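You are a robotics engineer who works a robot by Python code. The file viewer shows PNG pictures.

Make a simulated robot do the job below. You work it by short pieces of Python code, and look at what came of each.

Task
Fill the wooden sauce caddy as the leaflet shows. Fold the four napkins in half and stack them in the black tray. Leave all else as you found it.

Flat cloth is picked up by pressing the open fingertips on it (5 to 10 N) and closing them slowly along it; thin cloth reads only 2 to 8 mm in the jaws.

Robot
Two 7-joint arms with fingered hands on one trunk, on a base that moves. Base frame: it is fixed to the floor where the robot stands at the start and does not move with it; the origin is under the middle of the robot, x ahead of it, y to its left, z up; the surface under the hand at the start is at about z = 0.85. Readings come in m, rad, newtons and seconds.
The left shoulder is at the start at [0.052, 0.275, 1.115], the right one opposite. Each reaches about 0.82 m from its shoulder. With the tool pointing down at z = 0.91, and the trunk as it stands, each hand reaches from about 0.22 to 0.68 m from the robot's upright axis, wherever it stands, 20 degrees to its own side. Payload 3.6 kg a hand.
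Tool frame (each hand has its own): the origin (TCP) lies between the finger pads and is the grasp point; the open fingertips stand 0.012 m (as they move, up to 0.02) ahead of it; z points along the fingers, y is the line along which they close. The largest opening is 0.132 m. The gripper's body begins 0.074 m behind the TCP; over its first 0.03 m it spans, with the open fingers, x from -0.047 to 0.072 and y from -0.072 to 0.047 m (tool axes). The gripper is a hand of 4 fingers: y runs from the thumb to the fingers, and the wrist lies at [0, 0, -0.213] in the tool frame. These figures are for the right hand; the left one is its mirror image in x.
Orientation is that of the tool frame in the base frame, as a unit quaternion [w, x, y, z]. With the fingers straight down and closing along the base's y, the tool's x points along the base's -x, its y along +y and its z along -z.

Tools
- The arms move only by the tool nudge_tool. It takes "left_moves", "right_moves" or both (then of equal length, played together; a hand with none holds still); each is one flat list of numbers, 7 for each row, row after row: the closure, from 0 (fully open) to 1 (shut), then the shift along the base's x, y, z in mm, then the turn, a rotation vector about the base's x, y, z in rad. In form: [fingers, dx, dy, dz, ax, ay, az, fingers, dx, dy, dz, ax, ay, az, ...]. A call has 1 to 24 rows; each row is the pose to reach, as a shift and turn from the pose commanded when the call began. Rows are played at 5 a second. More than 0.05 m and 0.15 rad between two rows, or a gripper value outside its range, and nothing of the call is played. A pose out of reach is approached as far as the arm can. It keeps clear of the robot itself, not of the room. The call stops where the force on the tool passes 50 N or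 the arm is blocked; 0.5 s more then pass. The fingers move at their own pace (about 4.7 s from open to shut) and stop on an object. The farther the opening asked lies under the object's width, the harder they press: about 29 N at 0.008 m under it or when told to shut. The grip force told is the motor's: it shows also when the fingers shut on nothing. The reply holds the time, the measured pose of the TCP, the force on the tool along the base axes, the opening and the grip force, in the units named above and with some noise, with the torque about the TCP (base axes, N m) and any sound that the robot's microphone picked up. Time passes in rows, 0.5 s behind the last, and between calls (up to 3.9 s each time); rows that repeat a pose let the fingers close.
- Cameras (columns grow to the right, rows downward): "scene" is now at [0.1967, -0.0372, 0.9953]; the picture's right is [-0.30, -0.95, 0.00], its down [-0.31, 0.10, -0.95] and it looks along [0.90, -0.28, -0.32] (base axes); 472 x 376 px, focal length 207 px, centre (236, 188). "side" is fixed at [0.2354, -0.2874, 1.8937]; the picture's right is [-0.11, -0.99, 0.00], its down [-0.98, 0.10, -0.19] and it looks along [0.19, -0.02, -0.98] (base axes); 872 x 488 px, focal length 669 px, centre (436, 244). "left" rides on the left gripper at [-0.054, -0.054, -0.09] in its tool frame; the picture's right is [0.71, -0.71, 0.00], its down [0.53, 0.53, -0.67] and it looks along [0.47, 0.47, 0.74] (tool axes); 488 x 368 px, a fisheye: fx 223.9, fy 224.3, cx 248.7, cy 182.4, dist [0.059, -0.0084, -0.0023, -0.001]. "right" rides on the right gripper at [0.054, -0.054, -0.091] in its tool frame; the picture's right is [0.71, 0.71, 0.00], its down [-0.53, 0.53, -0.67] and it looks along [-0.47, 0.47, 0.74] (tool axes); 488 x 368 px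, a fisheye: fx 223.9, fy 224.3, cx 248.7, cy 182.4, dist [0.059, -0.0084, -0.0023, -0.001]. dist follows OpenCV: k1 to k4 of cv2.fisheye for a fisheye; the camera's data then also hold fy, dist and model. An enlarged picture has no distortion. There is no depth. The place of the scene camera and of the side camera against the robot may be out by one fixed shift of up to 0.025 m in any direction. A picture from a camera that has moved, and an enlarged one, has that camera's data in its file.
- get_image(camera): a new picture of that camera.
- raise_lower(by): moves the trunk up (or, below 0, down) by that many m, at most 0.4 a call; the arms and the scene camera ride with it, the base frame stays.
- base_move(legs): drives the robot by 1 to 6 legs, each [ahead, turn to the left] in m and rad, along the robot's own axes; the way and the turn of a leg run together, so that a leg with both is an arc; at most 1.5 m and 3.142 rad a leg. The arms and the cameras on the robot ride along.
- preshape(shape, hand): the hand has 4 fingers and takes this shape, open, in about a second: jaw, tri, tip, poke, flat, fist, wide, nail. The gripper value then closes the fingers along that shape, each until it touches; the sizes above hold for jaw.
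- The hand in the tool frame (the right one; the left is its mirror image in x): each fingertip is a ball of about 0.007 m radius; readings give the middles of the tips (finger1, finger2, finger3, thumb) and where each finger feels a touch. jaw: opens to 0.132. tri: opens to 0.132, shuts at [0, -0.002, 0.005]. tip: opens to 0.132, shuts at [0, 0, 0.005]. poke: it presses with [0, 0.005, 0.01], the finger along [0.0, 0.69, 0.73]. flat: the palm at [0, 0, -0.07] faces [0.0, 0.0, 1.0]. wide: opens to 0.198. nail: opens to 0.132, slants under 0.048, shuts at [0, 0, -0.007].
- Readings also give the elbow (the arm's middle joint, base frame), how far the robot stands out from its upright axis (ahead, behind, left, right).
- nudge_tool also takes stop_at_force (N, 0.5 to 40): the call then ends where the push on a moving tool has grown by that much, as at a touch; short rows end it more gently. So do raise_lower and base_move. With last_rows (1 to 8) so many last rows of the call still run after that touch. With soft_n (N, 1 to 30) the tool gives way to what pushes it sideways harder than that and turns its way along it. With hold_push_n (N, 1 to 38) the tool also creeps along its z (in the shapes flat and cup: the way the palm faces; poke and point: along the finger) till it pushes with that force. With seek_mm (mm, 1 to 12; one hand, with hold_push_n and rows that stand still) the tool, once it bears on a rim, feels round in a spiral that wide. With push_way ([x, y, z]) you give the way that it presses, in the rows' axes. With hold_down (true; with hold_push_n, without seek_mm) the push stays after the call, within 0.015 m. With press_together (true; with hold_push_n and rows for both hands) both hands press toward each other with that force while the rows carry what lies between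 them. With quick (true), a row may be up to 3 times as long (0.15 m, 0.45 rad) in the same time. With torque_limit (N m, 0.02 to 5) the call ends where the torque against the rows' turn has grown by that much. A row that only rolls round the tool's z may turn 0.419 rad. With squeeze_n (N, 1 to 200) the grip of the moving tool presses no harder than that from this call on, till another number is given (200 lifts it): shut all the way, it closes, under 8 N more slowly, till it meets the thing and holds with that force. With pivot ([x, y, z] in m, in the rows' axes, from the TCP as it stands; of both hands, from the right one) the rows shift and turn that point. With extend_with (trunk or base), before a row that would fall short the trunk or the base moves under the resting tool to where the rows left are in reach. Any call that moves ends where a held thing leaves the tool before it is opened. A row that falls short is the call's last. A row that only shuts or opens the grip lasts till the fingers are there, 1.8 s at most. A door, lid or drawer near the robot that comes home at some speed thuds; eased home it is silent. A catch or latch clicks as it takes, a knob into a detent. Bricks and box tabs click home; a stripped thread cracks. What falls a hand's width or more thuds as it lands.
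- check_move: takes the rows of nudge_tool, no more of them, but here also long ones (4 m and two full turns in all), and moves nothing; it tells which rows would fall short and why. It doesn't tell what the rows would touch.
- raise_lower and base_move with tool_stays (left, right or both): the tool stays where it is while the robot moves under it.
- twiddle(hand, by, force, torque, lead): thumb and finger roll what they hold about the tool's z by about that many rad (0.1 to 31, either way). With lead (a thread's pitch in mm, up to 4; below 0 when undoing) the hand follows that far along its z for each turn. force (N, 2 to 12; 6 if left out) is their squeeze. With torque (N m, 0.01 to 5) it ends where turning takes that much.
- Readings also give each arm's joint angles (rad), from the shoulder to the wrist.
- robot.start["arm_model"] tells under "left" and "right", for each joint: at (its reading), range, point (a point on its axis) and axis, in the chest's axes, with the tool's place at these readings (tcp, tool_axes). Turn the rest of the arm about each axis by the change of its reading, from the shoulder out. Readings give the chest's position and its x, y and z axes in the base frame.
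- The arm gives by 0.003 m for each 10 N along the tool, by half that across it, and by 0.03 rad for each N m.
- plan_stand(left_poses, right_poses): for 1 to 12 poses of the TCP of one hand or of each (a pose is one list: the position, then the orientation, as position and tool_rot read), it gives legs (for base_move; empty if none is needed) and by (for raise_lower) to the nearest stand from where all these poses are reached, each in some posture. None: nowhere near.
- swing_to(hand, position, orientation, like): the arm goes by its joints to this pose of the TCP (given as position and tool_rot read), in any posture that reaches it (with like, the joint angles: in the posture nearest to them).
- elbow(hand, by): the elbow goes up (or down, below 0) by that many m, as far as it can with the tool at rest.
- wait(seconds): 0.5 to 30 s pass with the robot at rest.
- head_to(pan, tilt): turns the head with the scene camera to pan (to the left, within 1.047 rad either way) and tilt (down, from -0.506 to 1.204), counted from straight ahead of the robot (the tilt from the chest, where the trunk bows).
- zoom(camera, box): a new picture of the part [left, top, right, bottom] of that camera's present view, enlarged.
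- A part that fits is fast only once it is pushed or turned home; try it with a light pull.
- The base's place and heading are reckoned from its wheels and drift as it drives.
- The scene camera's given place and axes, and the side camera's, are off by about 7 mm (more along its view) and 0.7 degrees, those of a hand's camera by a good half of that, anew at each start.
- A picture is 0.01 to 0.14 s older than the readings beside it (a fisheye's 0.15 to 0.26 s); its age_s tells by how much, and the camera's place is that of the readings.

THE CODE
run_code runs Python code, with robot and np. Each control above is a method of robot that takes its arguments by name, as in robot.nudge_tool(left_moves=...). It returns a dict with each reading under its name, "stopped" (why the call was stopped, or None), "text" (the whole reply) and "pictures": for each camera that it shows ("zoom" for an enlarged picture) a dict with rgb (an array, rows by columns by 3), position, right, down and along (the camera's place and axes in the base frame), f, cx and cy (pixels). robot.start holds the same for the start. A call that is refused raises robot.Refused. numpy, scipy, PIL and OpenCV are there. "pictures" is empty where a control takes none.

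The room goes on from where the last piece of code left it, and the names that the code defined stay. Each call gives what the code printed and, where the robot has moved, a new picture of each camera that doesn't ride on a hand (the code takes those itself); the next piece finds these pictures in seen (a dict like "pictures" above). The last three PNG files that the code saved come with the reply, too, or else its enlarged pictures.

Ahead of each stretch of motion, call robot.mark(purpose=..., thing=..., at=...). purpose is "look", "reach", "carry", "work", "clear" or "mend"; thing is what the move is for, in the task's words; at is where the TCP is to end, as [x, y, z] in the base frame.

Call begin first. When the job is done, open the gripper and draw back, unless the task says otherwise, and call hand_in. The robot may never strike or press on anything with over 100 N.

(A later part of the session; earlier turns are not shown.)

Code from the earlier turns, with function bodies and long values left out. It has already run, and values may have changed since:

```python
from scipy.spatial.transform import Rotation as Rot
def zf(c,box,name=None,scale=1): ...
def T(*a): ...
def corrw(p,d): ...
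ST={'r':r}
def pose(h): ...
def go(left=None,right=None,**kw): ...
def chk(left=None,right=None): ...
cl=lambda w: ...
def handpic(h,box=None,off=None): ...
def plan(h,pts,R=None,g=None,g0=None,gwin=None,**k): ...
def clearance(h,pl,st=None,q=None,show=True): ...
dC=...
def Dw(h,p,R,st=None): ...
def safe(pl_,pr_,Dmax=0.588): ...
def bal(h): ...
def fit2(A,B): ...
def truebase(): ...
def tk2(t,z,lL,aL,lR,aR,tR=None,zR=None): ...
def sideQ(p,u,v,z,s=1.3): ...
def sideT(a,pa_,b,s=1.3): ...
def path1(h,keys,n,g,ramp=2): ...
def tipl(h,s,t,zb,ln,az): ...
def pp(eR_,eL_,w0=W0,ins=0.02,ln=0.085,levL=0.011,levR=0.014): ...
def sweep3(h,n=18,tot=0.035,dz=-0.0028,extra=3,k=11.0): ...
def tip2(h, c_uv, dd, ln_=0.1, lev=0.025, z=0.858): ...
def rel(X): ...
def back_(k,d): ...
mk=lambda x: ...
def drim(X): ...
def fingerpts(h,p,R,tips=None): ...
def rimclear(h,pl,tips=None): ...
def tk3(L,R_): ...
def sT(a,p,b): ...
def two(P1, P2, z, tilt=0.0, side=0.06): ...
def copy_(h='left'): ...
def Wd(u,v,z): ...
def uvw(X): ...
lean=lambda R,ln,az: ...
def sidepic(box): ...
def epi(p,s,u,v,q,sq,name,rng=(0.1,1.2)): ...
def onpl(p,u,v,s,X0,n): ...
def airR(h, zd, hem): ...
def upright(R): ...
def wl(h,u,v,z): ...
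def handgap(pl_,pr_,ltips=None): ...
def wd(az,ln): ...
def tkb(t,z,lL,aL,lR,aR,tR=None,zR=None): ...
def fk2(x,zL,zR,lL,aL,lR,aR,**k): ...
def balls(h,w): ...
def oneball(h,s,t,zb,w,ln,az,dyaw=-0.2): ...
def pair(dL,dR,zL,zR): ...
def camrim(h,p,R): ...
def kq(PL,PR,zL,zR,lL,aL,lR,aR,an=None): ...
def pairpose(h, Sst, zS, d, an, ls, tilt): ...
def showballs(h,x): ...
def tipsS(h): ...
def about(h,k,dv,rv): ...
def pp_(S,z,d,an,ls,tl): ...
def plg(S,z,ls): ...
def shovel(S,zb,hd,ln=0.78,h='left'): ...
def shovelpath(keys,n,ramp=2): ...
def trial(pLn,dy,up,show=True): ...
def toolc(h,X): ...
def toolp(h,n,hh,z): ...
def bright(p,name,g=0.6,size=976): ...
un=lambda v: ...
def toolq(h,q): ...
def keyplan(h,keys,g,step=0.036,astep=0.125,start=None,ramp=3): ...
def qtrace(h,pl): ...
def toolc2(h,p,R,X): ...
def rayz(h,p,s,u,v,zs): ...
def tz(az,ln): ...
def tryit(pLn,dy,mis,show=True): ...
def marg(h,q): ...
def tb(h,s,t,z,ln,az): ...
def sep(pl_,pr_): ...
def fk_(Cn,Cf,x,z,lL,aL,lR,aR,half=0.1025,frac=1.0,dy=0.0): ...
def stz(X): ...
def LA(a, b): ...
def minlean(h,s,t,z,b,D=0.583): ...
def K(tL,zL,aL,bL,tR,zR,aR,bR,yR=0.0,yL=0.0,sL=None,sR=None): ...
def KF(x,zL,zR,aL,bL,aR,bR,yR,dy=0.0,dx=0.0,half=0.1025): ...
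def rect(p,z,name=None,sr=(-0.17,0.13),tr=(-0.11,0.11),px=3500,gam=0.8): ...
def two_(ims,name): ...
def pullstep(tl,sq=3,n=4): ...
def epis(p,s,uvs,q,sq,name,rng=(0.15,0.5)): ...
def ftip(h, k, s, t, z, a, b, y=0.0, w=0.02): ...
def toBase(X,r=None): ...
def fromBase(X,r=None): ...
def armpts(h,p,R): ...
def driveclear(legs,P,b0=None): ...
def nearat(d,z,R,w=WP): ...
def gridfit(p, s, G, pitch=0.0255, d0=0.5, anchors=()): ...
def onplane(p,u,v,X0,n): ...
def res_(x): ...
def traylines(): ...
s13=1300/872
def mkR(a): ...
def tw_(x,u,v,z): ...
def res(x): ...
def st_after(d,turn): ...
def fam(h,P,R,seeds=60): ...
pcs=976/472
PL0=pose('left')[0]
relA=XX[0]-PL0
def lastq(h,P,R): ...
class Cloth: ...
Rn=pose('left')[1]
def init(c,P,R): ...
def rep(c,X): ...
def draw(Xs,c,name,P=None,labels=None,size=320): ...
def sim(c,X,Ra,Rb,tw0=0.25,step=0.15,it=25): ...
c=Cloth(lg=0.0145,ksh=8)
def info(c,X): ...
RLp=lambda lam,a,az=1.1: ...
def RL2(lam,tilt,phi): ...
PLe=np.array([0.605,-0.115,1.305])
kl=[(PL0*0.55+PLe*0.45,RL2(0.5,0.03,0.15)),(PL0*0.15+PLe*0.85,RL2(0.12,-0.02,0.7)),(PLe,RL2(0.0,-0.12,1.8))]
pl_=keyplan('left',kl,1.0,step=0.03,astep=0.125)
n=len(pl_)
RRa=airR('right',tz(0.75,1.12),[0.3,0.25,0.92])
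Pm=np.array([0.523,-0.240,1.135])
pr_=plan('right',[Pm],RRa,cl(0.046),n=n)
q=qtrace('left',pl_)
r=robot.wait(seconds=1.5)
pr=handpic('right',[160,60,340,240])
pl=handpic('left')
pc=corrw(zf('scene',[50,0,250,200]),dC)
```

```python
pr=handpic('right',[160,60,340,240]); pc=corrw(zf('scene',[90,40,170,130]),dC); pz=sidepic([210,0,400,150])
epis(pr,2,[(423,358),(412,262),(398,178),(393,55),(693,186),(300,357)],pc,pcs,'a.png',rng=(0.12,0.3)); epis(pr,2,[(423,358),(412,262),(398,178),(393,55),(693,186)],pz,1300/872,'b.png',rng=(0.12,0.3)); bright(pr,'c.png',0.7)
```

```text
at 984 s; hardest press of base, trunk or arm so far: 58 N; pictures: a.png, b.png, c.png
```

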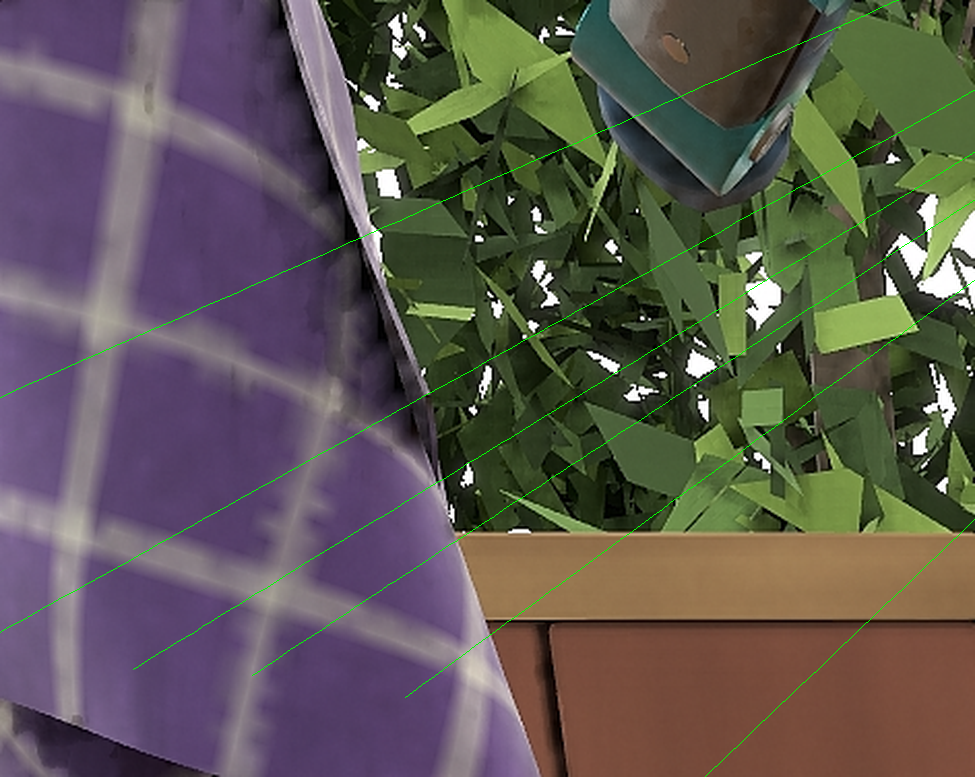

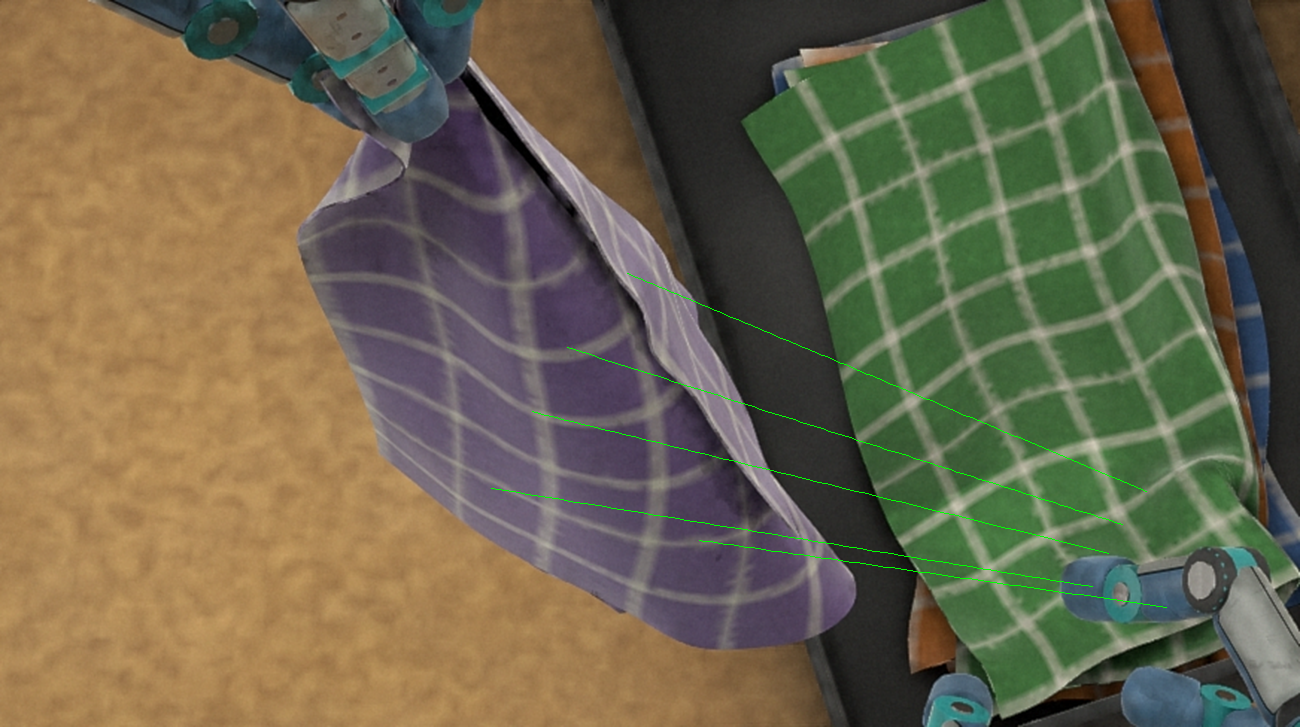

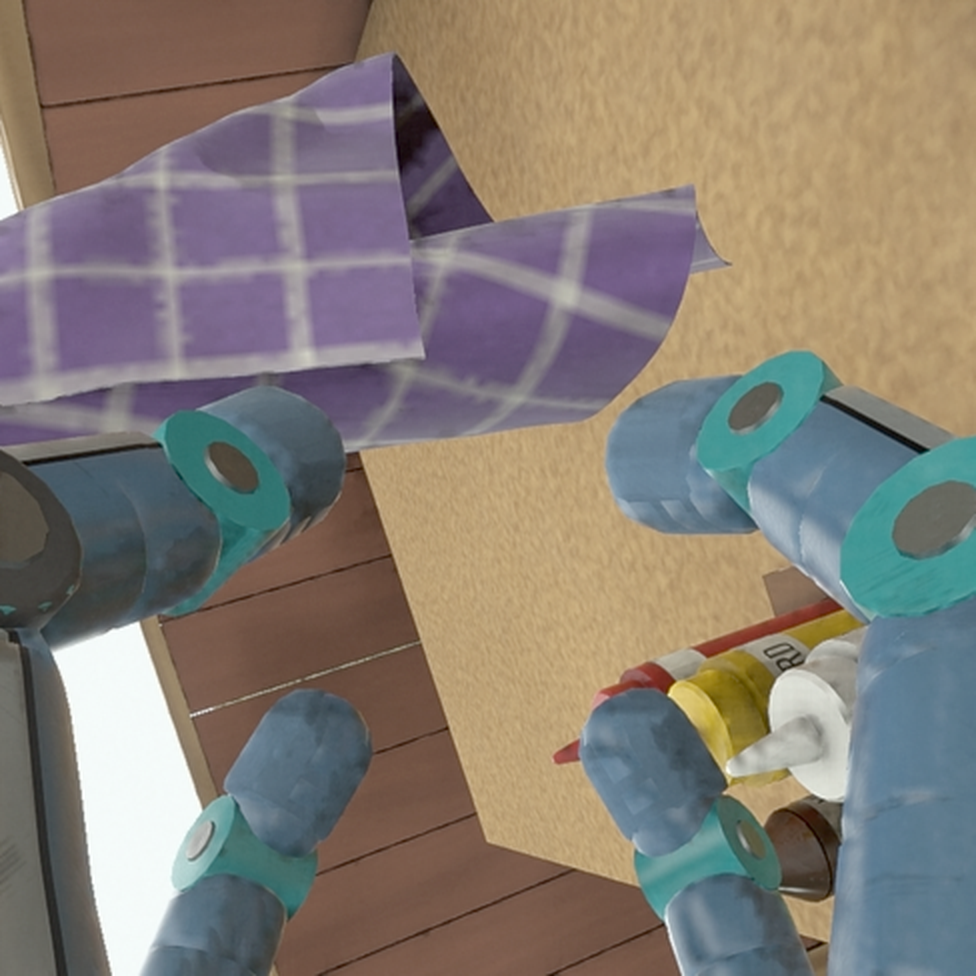

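```python
A_,e=T((pr,2,423,358),(pc,pcs,428,393),(pz,s13,800,538)); print('A',A_,e)
for a,b in (((412,262),(750,462)),((398,178),(735,400)),((393,55),(690,300))): print(T((pr,2,*a),(pz,s13,*b)))
print('hem',T((pr,2,300,370),(pc,pcs,360,237)))
L3=[(447,262),(567,297),(403,372),(527,390),(583,205),(115,425),(693,186)]
epis(pr,2,L3,pc,pcs,'a.png',rng=(0.12,0.3)); epis(pr,2,L3,pz,s13,'b.png',rng=(0.12,0.3))
pc1=corrw(zf('scene',[40,0,200,200]),dC); epis(pr,2,L3,pc1,pcs,'c.png',rng=(0.12,0.3))
```

```text
A [ 0.5804 -0.1712  1.1027] [0.4 1.4 1.4]
(array([ 0.6051, -0.1587,  1.0939]), array([0.4, 0.4]))
(array([ 0.6249, -0.1542,  1.0888]), array([0.1, 0.1]))
(array([ 0.6608, -0.1401,  1.0741]), array([0., 0.]))
hem (array([ 0.5878, -0.1608,  1.1228]), array([0.7, 0.7]))
at 984 s; hardest press of base, trunk or arm so far: 58 N; pictures: a.png, b.png, c.png
```

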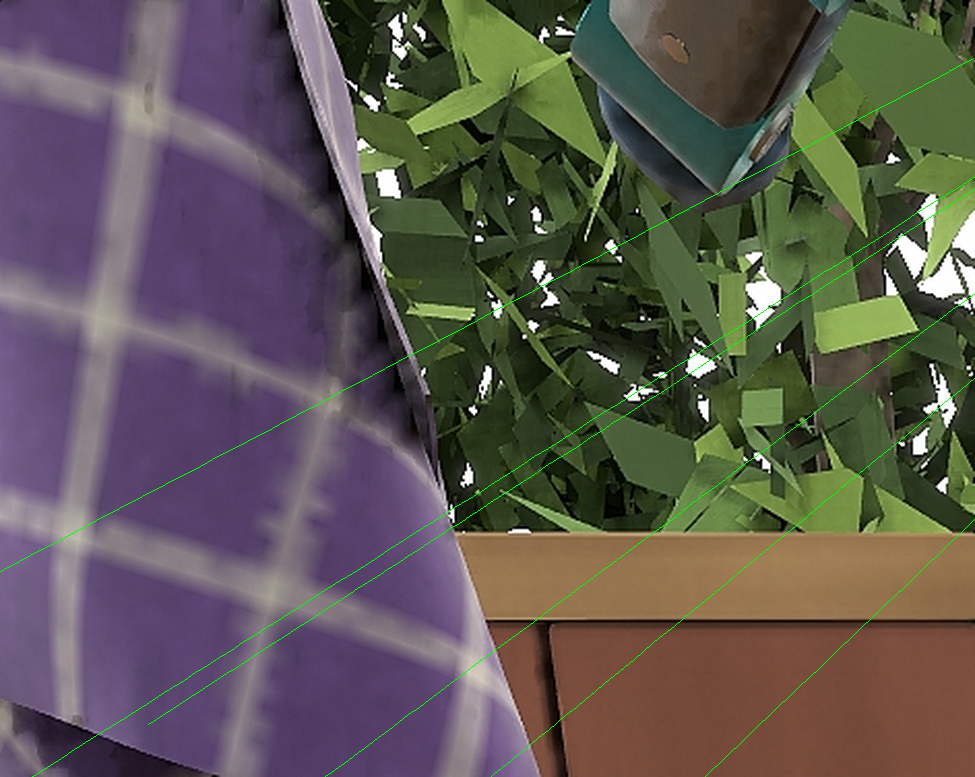

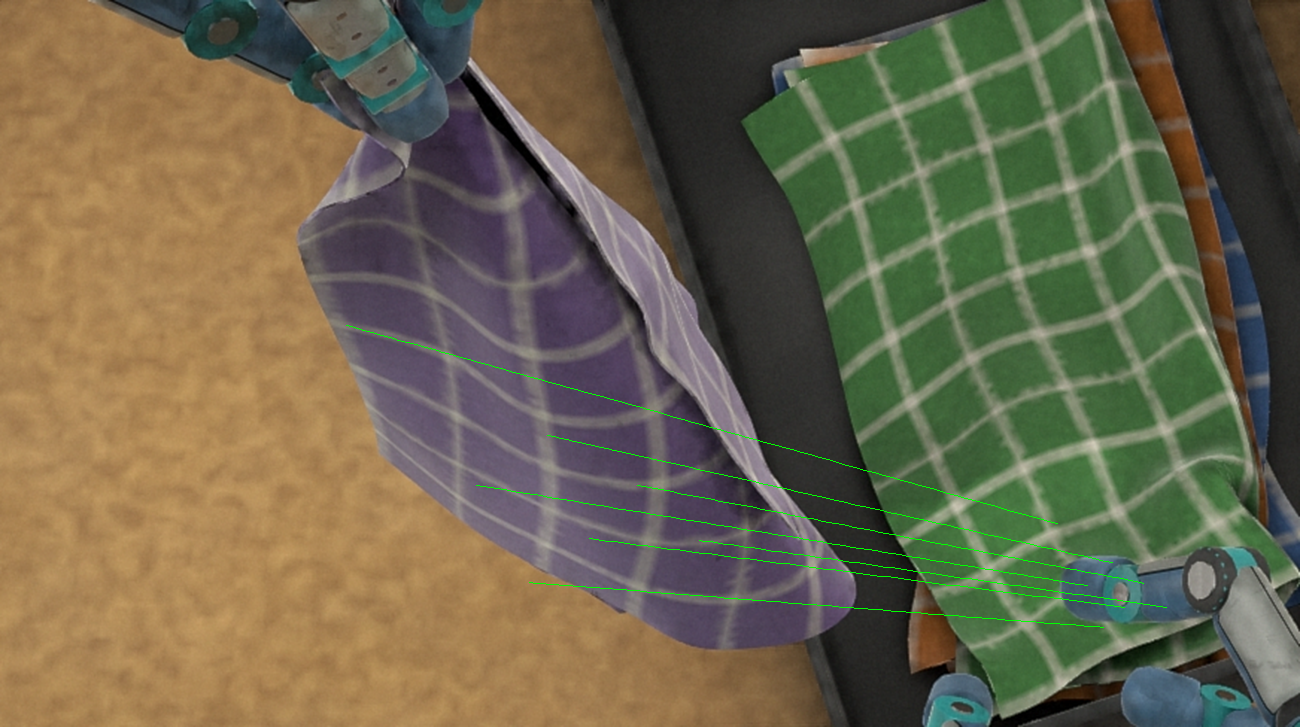

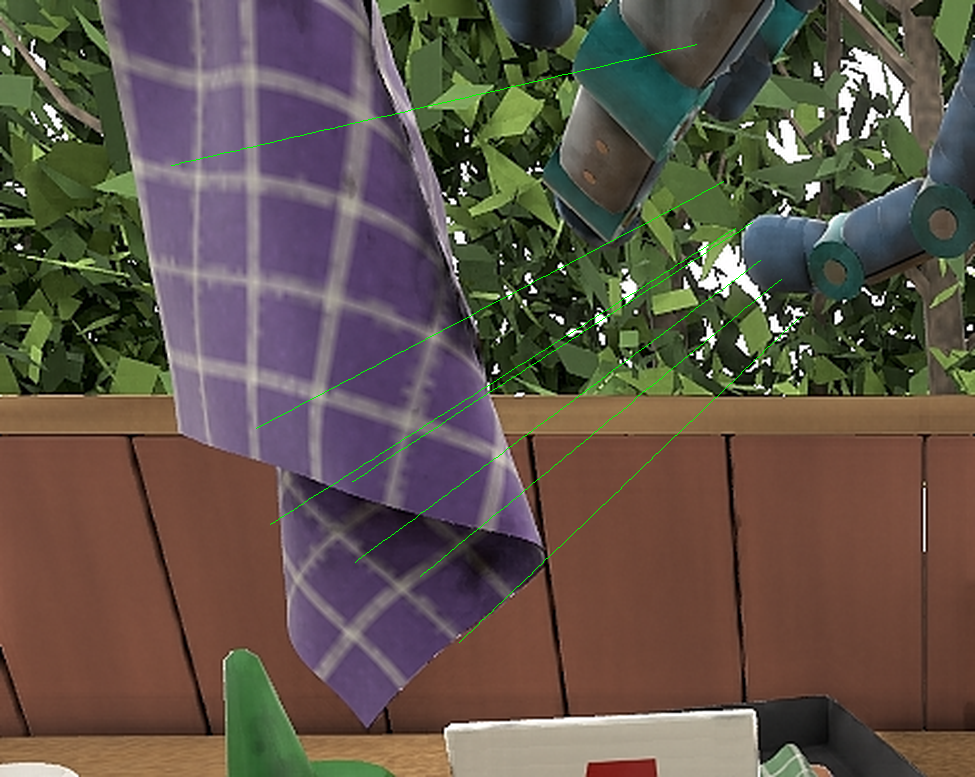

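```python
sd=un(np.array([0.6249,-0.1542,1.0888])-A_); hm=un(np.array([0.5878,-0.1608,1.1228])-A_); hm=un(hm-sd*(hm@sd)); nn_=np.cross(sd,hm); print(sd,hm,nn_,np.arctan2(sd[1],sd[0]))
LB=[]
for a,b,p in (((403,372),(330,400),pc),((567,297),(472,660),pc),((527,390),(270,595),pc),((115,425),(362,118),pc1),((447,262),(440,500),pc),((693,186),(545,565),pc1)):
    X,e=T((pr,2,*a),(p,pcs,*b)); LB.append(X); print(X.round(3),e,'side,hem,n',(np.array([sd,hm,nn_])@(X-A_)).round(3))
```

```text
[ 0.8973  0.3419 -0.2794] [0.1418 0.3762 0.9156] [ 0.4181 -0.8611  0.2891] 0.36404790428777933
[ 0.584 -0.155  1.102] [0.1 0.1] side,hem,n [ 0.009  0.006 -0.012]
[ 0.587 -0.168  1.069] [0.4 0.4] side,hem,n [ 0.016 -0.029 -0.01 ]
[ 0.576 -0.148  1.076] [1.4 1.4] side,hem,n [ 0.012 -0.016 -0.029]
[ 0.592 -0.142  1.158] [0.4 0.4] side,hem,n [ 0.004  0.063 -0.004]
[ 0.601 -0.162  1.09 ] [1.8 1.8] side,hem,n [ 0.025 -0.005 -0.003]
[ 0.603 -0.171  1.034] [0.5 0.5] side,hem,n [ 0.04 -0.06 -0.01]
at 984 s; hardest press of base, trunk or arm so far: 58 N; pictures: none, as the robot has not moved
```

```python
for lam,tilt,P in ((0.2,-0.55,[0.605,-0.125,1.305]),(0.3,-0.55,[0.60,-0.125,1.305]),(0.4,-0.6,[0.595,-0.125,1.305])):
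    Rt=RL2(lam,tilt,1.8); pl_=plan('left',[P],Rt,1.0,astep=0.07); q=qtrace('left',pl_); print(lam,tilt,len(pl_),q[-1].round(2),Rt.apply([0,0,1]).round(2)); safe(pl_,None)
```

```text
0.2 -0.55 10 [ 2.35  1.02 -2.07  1.13 -0.22  1.72  1.18  0.    0.  ] [-0.32 -0.45 -0.84]
left Dmax 0.538 q2min 0.95 clear [0.321 0.274 0.328 0.341] g 1.0 1.0
every row is in reach
0.3 -0.55 11 [ 2.31  0.97 -2.06  1.05 -0.18  1.83  1.17  0.    0.  ] [-0.41 -0.41 -0.81]
left Dmax 0.549 q2min 0.94 clear [0.32  0.273 0.329 0.331] g 1.0 1.0
every row is in reach
0.4 -0.6 12 [ 2.26  0.94 -2.04  0.98 -0.11  1.92  1.15  0.    0.  ] [-0.5  -0.41 -0.76]
left Dmax 0.556 q2min 0.94 clear [0.317 0.272 0.323 0.319] g 1.0 1.0
every row is in reach
at 984 s; hardest press of base, trunk or arm so far: 58 N; pictures: scene, side
```

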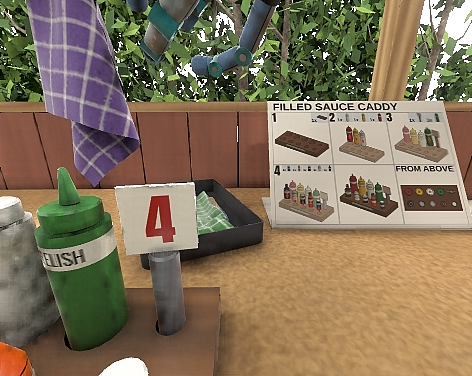

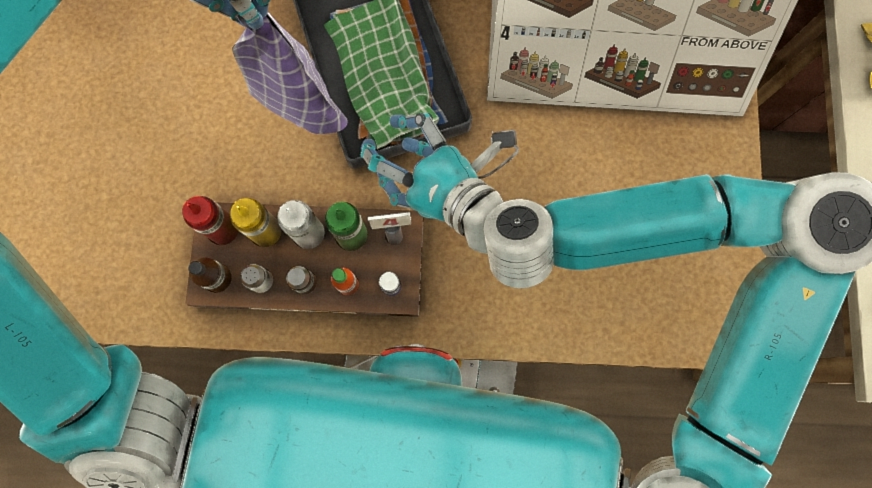

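```python
Rt=RL2(0.36,-0.5,1.8); pl_=plan('left',[[0.605,-0.112,1.305]],Rt,1.0,astep=0.08)
if safe(pl_,None):
    robot.mark(purpose='reach',thing='purple napkin (second corner)',at=[0.605,-0.112,1.305])
    r=go(pl_,None); r=robot.wait(seconds=1.0); ST['r']=r
    pr=handpic('right',[160,60,340,240]); pc=corrw(zf('scene',[50,0,250,200]),dC); pz=sidepic([210,0,400,150])
    bright(pz,'a.png',0.7,1300); bright(pr,'b.png',0.7); bright(pc,'c.png',0.7)
```

```text
left Dmax 0.562 q2min 0.92 clear [0.324 0.277 0.336 0.323] g 1.0 1.0
every row is in reach
left t 986.4 pos [0.6053, -0.112, 1.3048] zdir [-0.446 -0.353 -0.823] yaw 1.971 F [-0.3, 0.5, -0.1] w 0.0 grip 25.1 q [2.285, 0.925, -2.053, 0.944, -0.199, 1.946, 1.148]
left joints allow a turn about the tool's z of: [4.363, -2.094]
hardest press of base, trunk or arm so far: 58 N
stops so far: 2
at 988 s; hardest press of base, trunk or arm so far: 58 N; pictures: scene, side, a.png, b.png, c.png
```

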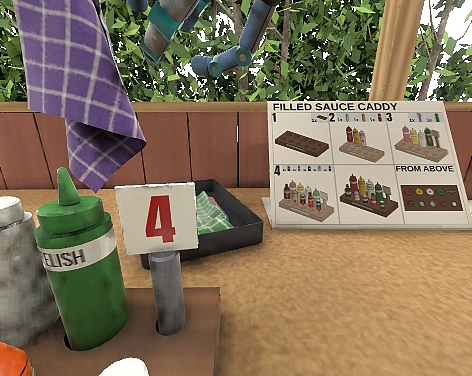

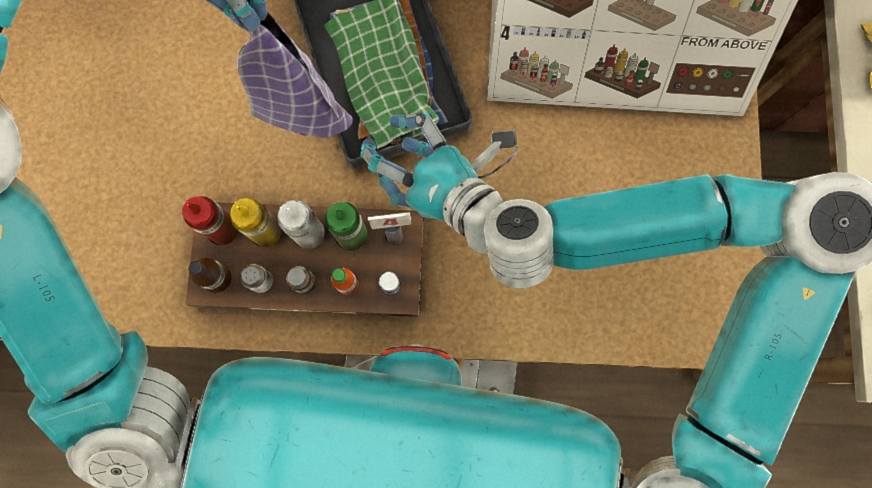

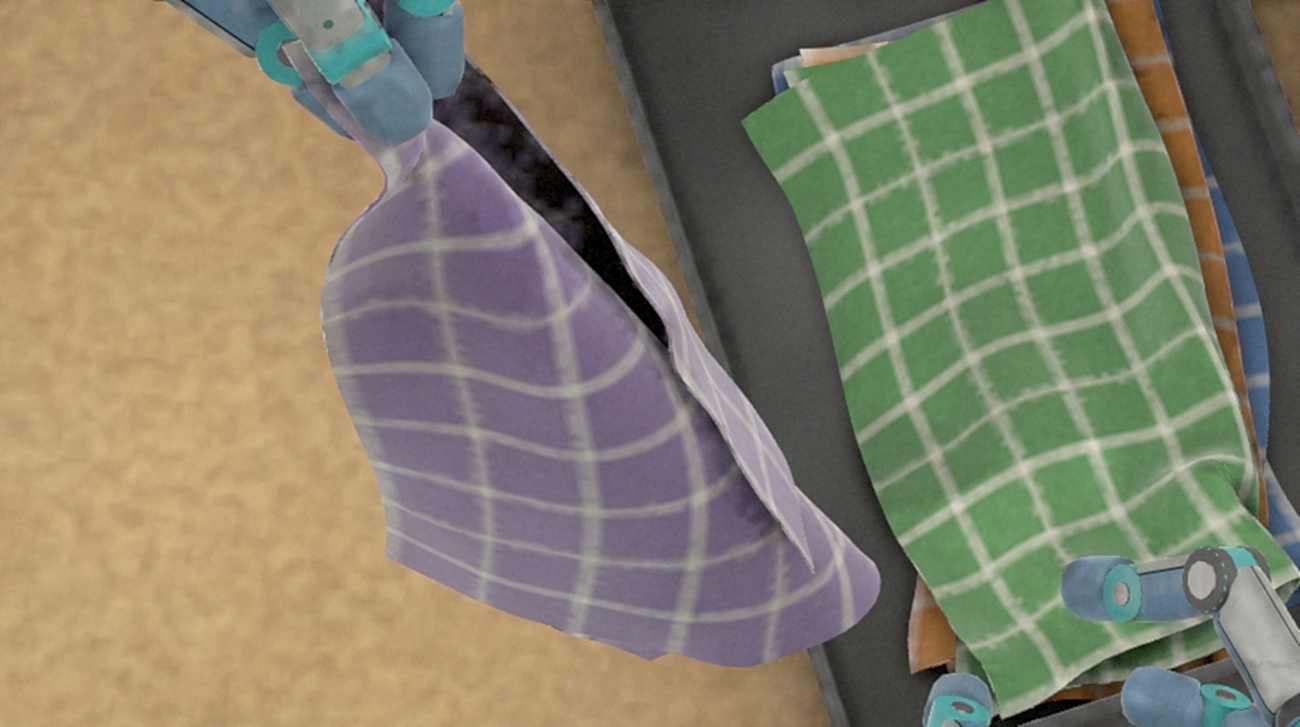

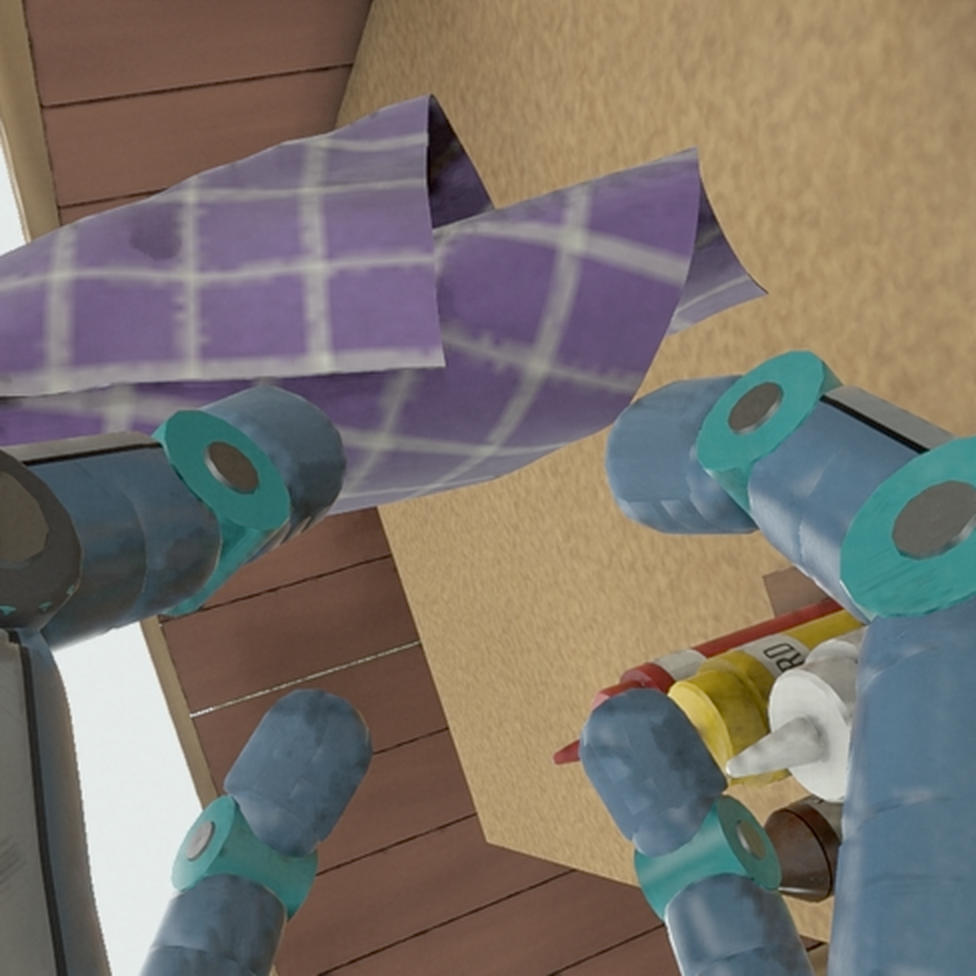

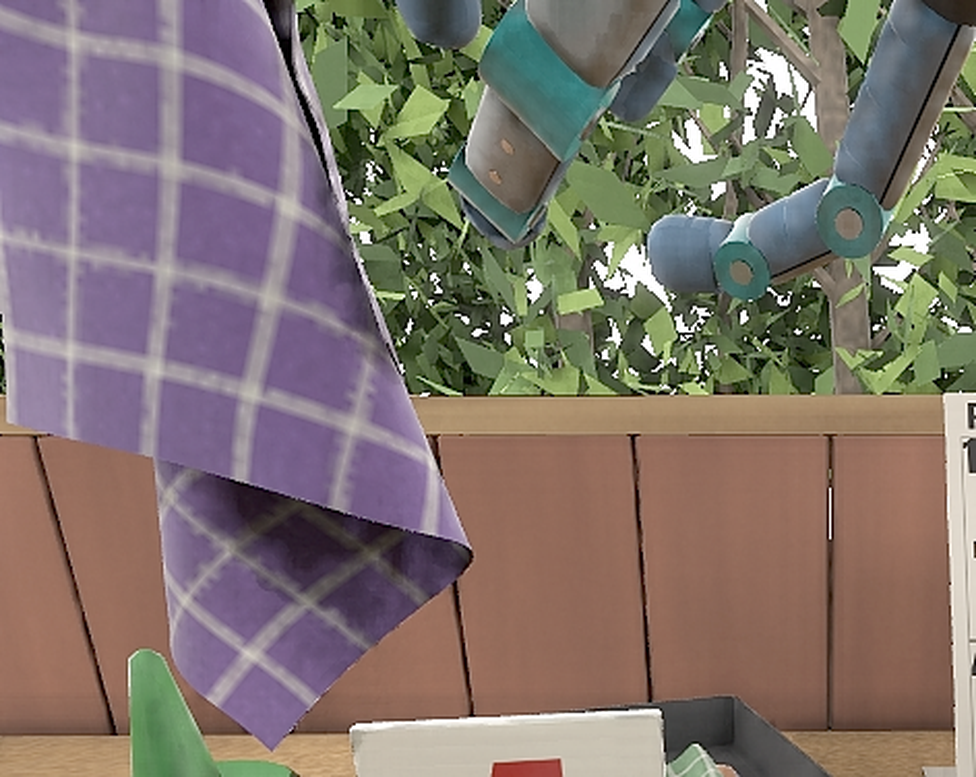

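```python
print(T((pr,2,443,366),(pz,s13,812,570)), pose('left')[0])
def rotrel(v,phi): return Rot.from_rotvec([0,0,-phi]).apply(v)
print('obs s3 A',rotrel(A_-[0.6046,-0.1143,1.3054],1.8).round(3),'side',round(0.36-1.8,2))
def gapf(c,X):
    G=X.reshape(c.N,c.N,3); A=G[-1,0]; s_=un(G[-1,2]-A); h_=un(G[-3,0]-A); n_=un(np.cross(s_,h_))
    from scipy.ndimage import zoom as zz
    F=zz(G,(3,3,1),order=1); M=F.shape[0]; F=F[:,int(M*0.45):].reshape(-1,3)-(A+0.017*(s_+h_)); lat=np.hypot(F@s_,F@h_); k=lat<0.02
    return -(F[k]@n_).max() if k.any() else 0.1
Xs=[];lab=[]
for lg,ksh,tw0,N in ((0.0145,8,0.25,19),(0.0155,8,0.0,19),(0.014,8,0.1,21)):
    c2=Cloth(N=N,lg=lg,ksh=ksh); X=c2.solve(init(c2,PL0,Rn),c2.tgt(PL0,Rn,tw0),200); print(lg,info(c2,X).round(3),round(gapf(c2,X),3)); Rp=Rn
    for lam,tilt in ((0.95,0.4),(0.13,0.27),(0,-0.12),(0.36,-0.5)):
        X=sim(c2,X,Rp,RL2(lam,tilt,0),tw0); Rp=RL2(lam,tilt,0); print('   ',lam,tilt,info(c2,X).round(3),round(gapf(c2,X),3))
        if N==19: Xs.append(X); lab.append(str((lg,lam,tilt)))
draw(Xs,c,'a.png',labels=lab)
```

```text
(array([ 0.5748, -0.1755,  1.101 ]), array([2., 2.])) [ 0.6052 -0.1121  1.305 ]
obs s3 A [-0.05   0.036 -0.203] side -1.44
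0.0145 [-0.049 -0.014 -1.044  0.044] 0.041
    0.95 0.4 [-0.029  0.036 -1.758  0.023] 0.017
    0.13 0.27 [ 0.035  0.052 -2.752  0.018] 0.015
    0 -0.12 [0.057 0.029 2.962 0.011] 0.009
    0.36 -0.5 [ 0.05  -0.003  2.19   0.022] -0.021
0.0155 [-0.06  -0.029 -0.742  0.059] 0.058
    0.95 0.4 [-0.044 -0.    -1.102  0.041] 0.038
    0.13 0.27 [ 0.023  0.055 -2.64   0.016] 0.013
    0 -0.12 [0.053 0.031 2.955 0.009] 0.007
    0.36 -0.5 [0.048 0.002 2.22  0.02 ] -0.031
0.014 [-0.051 -0.006 -1.07   0.042] 0.04
    0.95 0.4 [-0.037  0.02  -1.421  0.026] 0.021
    0.13 0.27 [ 0.035  0.048 -2.798  0.005] 0.001
    0 -0.12 [0.056 0.021 2.828 0.003] -0.005
    0.36 -0.5 [ 0.045 -0.011  2.043  0.016] 0.01
at 988 s; hardest press of base, trunk or arm so far: 58 N; pictures: a.png
```

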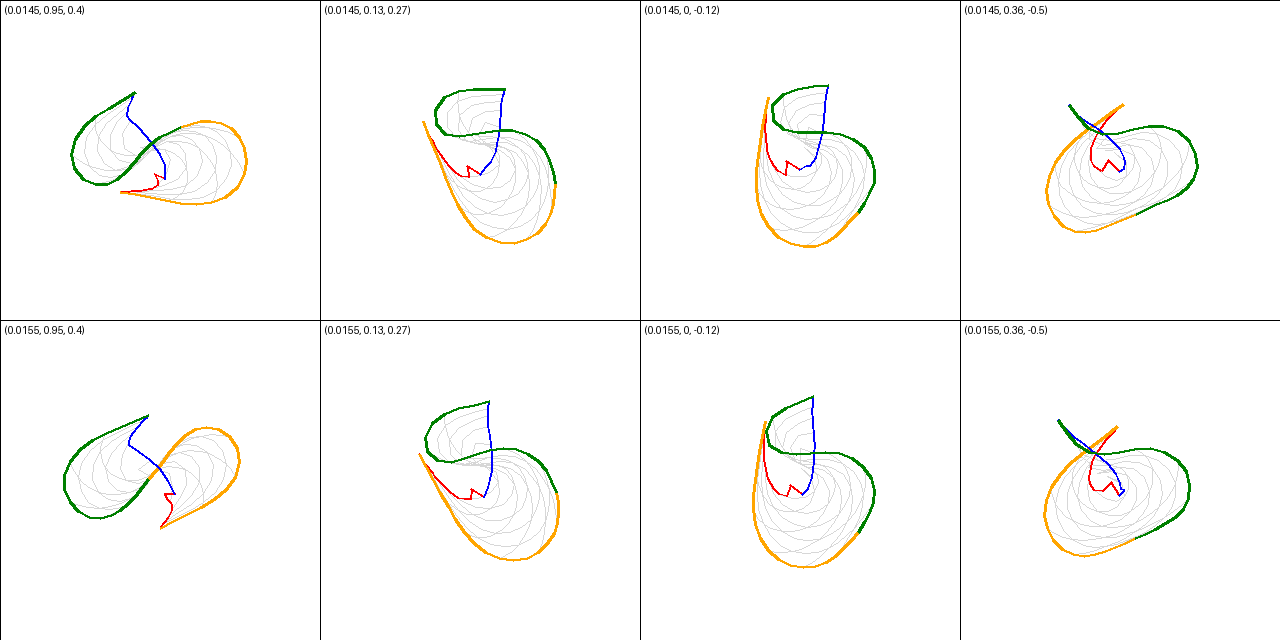

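```python
PLc=pose('left')[0]
for P in ([0.605,-0.112,1.305],[0.59,-0.16,1.305],[0.58,-0.20,1.31],[0.58,-0.16,1.33]):
  for laz in (-2.2,-2.35,-2.5):
    phi=laz+2*np.pi-1.1; Rt=RL2(0.98,0.0,phi); pl_=plan('left',[P],Rt,1.0); q=qtrace('left',pl_); print(P,laz,len(pl_),q[-1].round(3),round(max(Dw('left',p,R) for _,p,R in pl_),3),'side az',round(-0.98+phi,2))
for az in (1.6,1.8,2.0,2.2):
    A2=np.array([0.63,-0.19,1.087]); R=airR('right',tz(az,1.3),[0.0,0.1,0.95]); pr_=plan('right',[A2-0.07*tz(az,1.3),A2+0.02*tz(az,1.3)],R,cl(0.046)); q=qtrace('right',pr_); print(az,len(pr_),q[:,5].min().round(2),q[-1].round(2),clearance('right',pr_,show=False)[1].round(3)); chk(None,pr_)
```

```text
[0.605, -0.112, 1.305] -2.2 12 [ 2.316  1.042 -2.317  1.108  0.235  1.766  2.222  0.     0.001] 0.564 side az 2.0
[0.605, -0.112, 1.305] -2.35 12 [ 2.198  0.985 -2.148  0.964  0.159  1.921  2.205  0.     0.   ] 0.568 side az 1.85
[0.605, -0.112, 1.305] -2.5 11 [ 2.053  0.919 -1.859  0.801  0.004  1.957  2.235  0.027  0.132] 0.577 side az 1.7
[0.59, -0.16, 1.305] -2.2 12 [ 2.35   0.995 -2.289  1.195  0.266  1.648  2.261  0.     0.001] 0.562 side az 2.0
[0.59, -0.16, 1.305] -2.35 12 [ 2.291  0.905 -2.274  1.051  0.28   1.817  2.179  0.     0.   ] 0.565 side az 1.85
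[0.59, -0.16, 1.305] -2.5 11 [ 2.12   0.871 -1.935  0.9    0.085  1.957  2.245  0.001  0.005] 0.572 side az 1.7
[0.58, -0.2, 1.31] -2.2 12 [ 2.368  0.932 -2.264  1.211  0.303  1.581  2.296  0.     0.001] 0.562 side az 2.0
[0.58, -0.2, 1.31] -2.35 12 [ 2.301  0.85  -2.224  1.061  0.299  1.751  2.231  0.     0.   ] 0.565 side az 1.85
[0.58, -0.2, 1.31] -2.5 11 [ 2.191  0.783 -2.056  0.898  0.205  1.912  2.228  0.     0.   ] 0.571 side az 1.7
[0.58, -0.16, 1.33] -2.2 12 [ 2.394  0.999 -2.287  1.179  0.28   1.678  2.308  0.     0.001] 0.563 side az 2.0
[0.58, -0.16, 1.33] -2.35 12 [ 2.324  0.917 -2.243  1.037  0.281  1.843  2.239  0.     0.   ] 0.566 side az 1.85
[0.58, -0.16, 1.33] -2.5 11 [ 2.118  0.887 -1.819  0.887  0.045  1.957  2.341  0.006  0.027] 0.573 side az 1.7
1.6 10 -0.86 [ 1.87  0.3  -2.04  1.09 -2.4  -0.86  1.93  0.    0.  ] [0.103 0.085 0.174 0.184]
every row is in reach
1.8 11 -1.21 [ 1.83  0.15 -2.13  0.74 -2.46 -1.21  2.05  0.    0.  ] [0.104 0.086 0.174 0.189]
every row is in reach
2.0 12 -1.6 [ 1.69 -0.07 -2.13  0.19 -2.56 -1.6   2.21  0.01  0.02] [0.104 0.087 0.174 0.157]
right hand would fall short: row 11, 12 (row 11: the arm is stretched; short by 0.006 m and 0.035 rad; no clear posture reaches the last pose from here; it does with the base 0.1 m ahead and 0.0 to the left; it does with the tool turned by [0.017, -0.07, -0.244] rad about the base axes; with extend_with the robot looks for a place from which the rows are in reach)
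2.2 14 -1.79 [ 1.67 -0.12 -1.94  0.08 -2.79 -1.79  2.22  0.04  0.07] [0.104 0.087 0.174 0.146]
right hand would fall short: row 11, 12, 13, 14 (row 11: the arm is stretched; short by 0.017 m and 0.122 rad; no clear posture reaches the last pose from here; it does with the base 0.1 m ahead and 0.0 to the left and the trunk moved by -0.15; it does with the tool turned by [0.052, -0.14, -0.506] rad about the base axes; with extend_with the robot looks for a place from which the rows are in reach)
at 988 s; hardest press of base, trunk or arm so far: 58 N; pictures: scene, side
```

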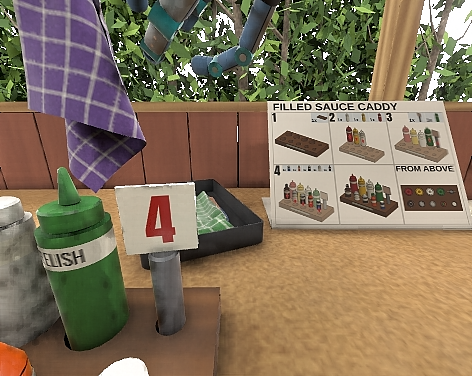

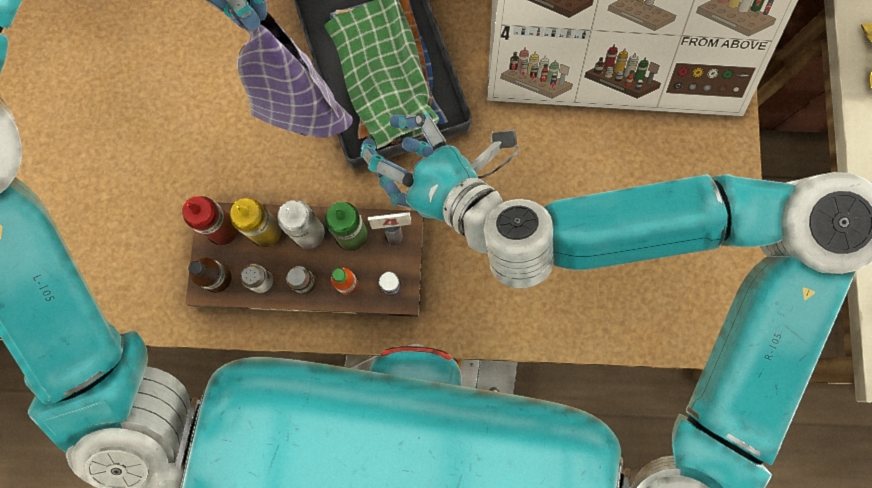

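```python
laz=-2.52; phi=laz+2*np.pi-1.1; PLf=np.array([0.585,-0.20,1.31]); Rt=RL2(0.98,0.0,phi)
Ap=PLf+Rot.from_rotvec([0,0,phi]).apply(relA); saz=-0.98+phi; print(Ap,saz)
RRa=airR('right',tz(saz-0.05,1.25),[0.0,0.2,0.95]); Pw=Ap+[0,0,0.017]-0.075*tz(saz-0.05,1.35)
for lnm in (0.85,1.0):
    Rm=airR('right',tz(1.2,lnm),[0.2,0.3,0.9])
    pr_=keyplan('right',[(np.array([0.555,-0.305,1.135]),Rm),(Pw,RRa)],cl(0.04),step=0.025,astep=0.09); n=len(pr_)
    pl_=plan('left',[PLf],Rt,1.0,n=n)
    q=qtrace('right',pr_); print(n,q[:,4].round(2),q[:,5].round(2),q[-1].round(2),np.abs(np.diff(q[:,:7],axis=0)).max(0).round(2)); print(handgap(pl_,pr_)); print(qtrace('left',pl_)[-1].round(3)); print(safe(pl_,pr_))
print(Pw,uvw(Pw),uvw(Pw-0.213*RRa.apply([0,0,1])))
```

```text
[ 0.6169 -0.2362  1.092 ] 1.6831853071795861
16 [-2.46 -2.37 -2.21 -1.99 -1.71 -1.4  -1.2  -1.08 -0.99 -0.92 -0.86 -0.8  -0.76 -0.72 -0.7  -0.68] [0.91 0.84 0.74 0.62 0.53 0.54 0.62 0.7  0.77 0.83 0.88 0.93 0.99 1.04 1.07 1.09] [ 1.33  0.61 -0.97  1.25 -0.68  1.09 -0.38  0.    0.  ] [0.08 0.05 0.08 0.09 0.3  0.12 0.36]
[0.171 0.172 0.173 0.174 0.175 0.175 0.173 0.168 0.164 0.162 0.16  0.159 0.159 0.159 0.159 0.159]
[ 2.115  0.773 -1.89   0.831  0.098  1.95   2.287  0.     0.   ]
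left Dmax 0.576 q2min 0.77 clear [0.311 0.27  0.326 0.281] g 1.0 1.0
right Dmax 0.521 q2min 0.61 clear [0.107 0.09  0.176 0.2  ] g 0.7 0.7
left hand would fall short: row 7, 8, 9, 10 (row 7: joint 6 at its end (1 is at the shoulder); short by 0.008 m and 0.087 rad; another posture of the arm reaches the last pose; with extend_with the robot looks for a place from which the rows are in reach)
False
14 [-2.47 -2.39 -2.25 -2.03 -1.64 -1.23 -1.06 -0.95 -0.87 -0.8  -0.75 -0.71 -0.68 -0.67] [0.9  0.81 0.66 0.48 0.31 0.38 0.51 0.62 0.73 0.82 0.92 1.   1.06 1.09] [ 1.34  0.61 -0.98  1.25 -0.67  1.09 -0.39  0.    0.  ] [0.13 0.07 0.14 0.12 0.41 0.18 0.5 ]
[0.171 0.173 0.175 0.178 0.179 0.177 0.172 0.168 0.164 0.161 0.159 0.159 0.159 0.159]
[ 2.12   0.771 -1.902  0.83   0.106  1.95   2.282  0.     0.   ]
left Dmax 0.576 q2min 0.77 clear [0.311 0.27  0.326 0.281] g 1.0 1.0
right Dmax 0.521 q2min 0.61 clear [0.107 0.09  0.177 0.2  ] g 0.7 0.7
left hand would fall short: row 6, 7, 8, 9 (row 6: joint 6 at its end (1 is at the shoulder); short by 0.007 m and 0.07 rad; another posture of the arm reaches the last pose; with extend_with the robot looks for a place from which the rows are in reach)
False
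[ 0.6215 -0.3092  1.1254] [ 0.634 -0.258] [ 0.663 -0.458]
at 988 s; hardest press of base, trunk or arm so far: 58 N; pictures: scene, side
```

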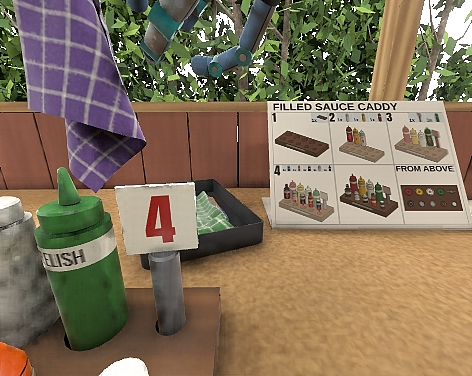

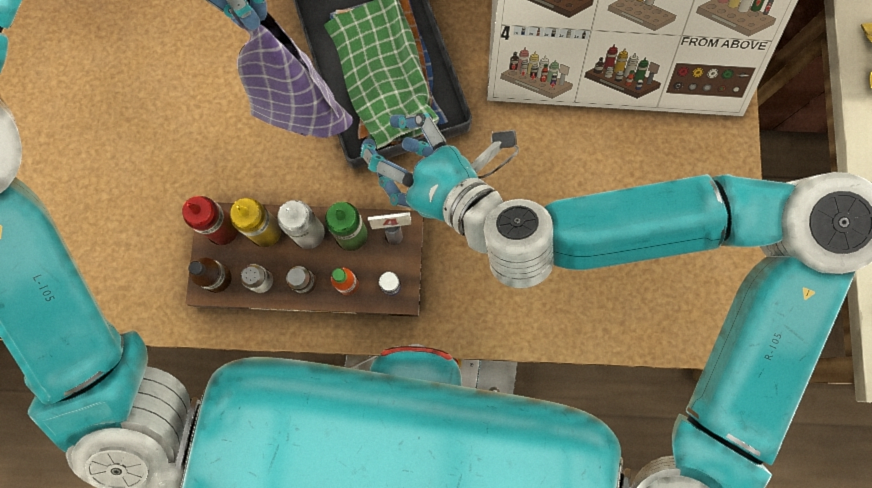

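```python
Rm=airR('right',tz(1.2,0.88),[0.2,0.3,0.9])
pr_=keyplan('right',[(np.array([0.555,-0.305,1.135]),Rm),(Pw,RRa)],cl(0.04),step=0.025,astep=0.09); n=len(pr_)
kl=[(PLc*0.5+PLf*0.5,RL2(0.58,-0.3,2.35)),(PLf,Rt)]
for a_ in np.arange(0.13,0.05,-0.002):
    pl_=keyplan('left',kl,1.0,astep=a_)
    if len(pl_)>=n: break
print(n,len(pl_),qtrace('left',pl_)[:,5].round(2))
if len(pl_)==n and safe(pl_,pr_):
    robot.mark(purpose='reach',thing='purple napkin (second corner)',at=list(Pw.round(3)))
    r=go(pl_,pr_); r=robot.wait(seconds=1.0); ST['r']=r
    pr=handpic('right',[160,60,340,240]); pc=corrw(zf('scene',[120,0,320,200]),dC); pz=sidepic([300,0,490,150])
    bright(pz,'a.png',0.7,1300); bright(pr,'b.png',0.7); bright(pc,'c.png',0.7)
```

```text
16 16 [1.93 1.91 1.89 1.86 1.85 1.84 1.84 1.85 1.86 1.88 1.9  1.92 1.94 1.96 1.96 1.96]
left Dmax 0.573 q2min 0.74 clear [0.311 0.27  0.329 0.294] g 1.0 1.0
right Dmax 0.521 q2min 0.61 clear [0.107 0.09  0.176 0.199] g 0.7 0.7
every row is in reach
left t 991.8 pos [0.585, -0.1997, 1.31] zdir [-0.678 -0.481 -0.557] yaw -3.024 F [-0.1, 0.4, 0.1] w 0.0 grip 24.8 q [2.199, 0.737, -2.126, 0.831, 0.257, 1.969, 2.196]
right t 991.8 pos [0.6209, -0.3082, 1.1255] zdir [-0.061  0.948 -0.313] yaw 1.931 F [-0.7, -0.3, -1.2] w 0.0397 grip 0.1 q [1.326, 0.604, -0.948, 1.251, -0.703, 1.098, -0.37]
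left joints allow a turn about the tool's z of: [5.585, -0.873]
right joints allow a turn about the tool's z of: [4.363, -2.793]
hardest press of base, trunk or arm so far: 58 N
stops so far: 2
at 993 s; hardest press of base, trunk or arm so far: 58 N; pictures: scene, side, a.png, b.png, c.png
```

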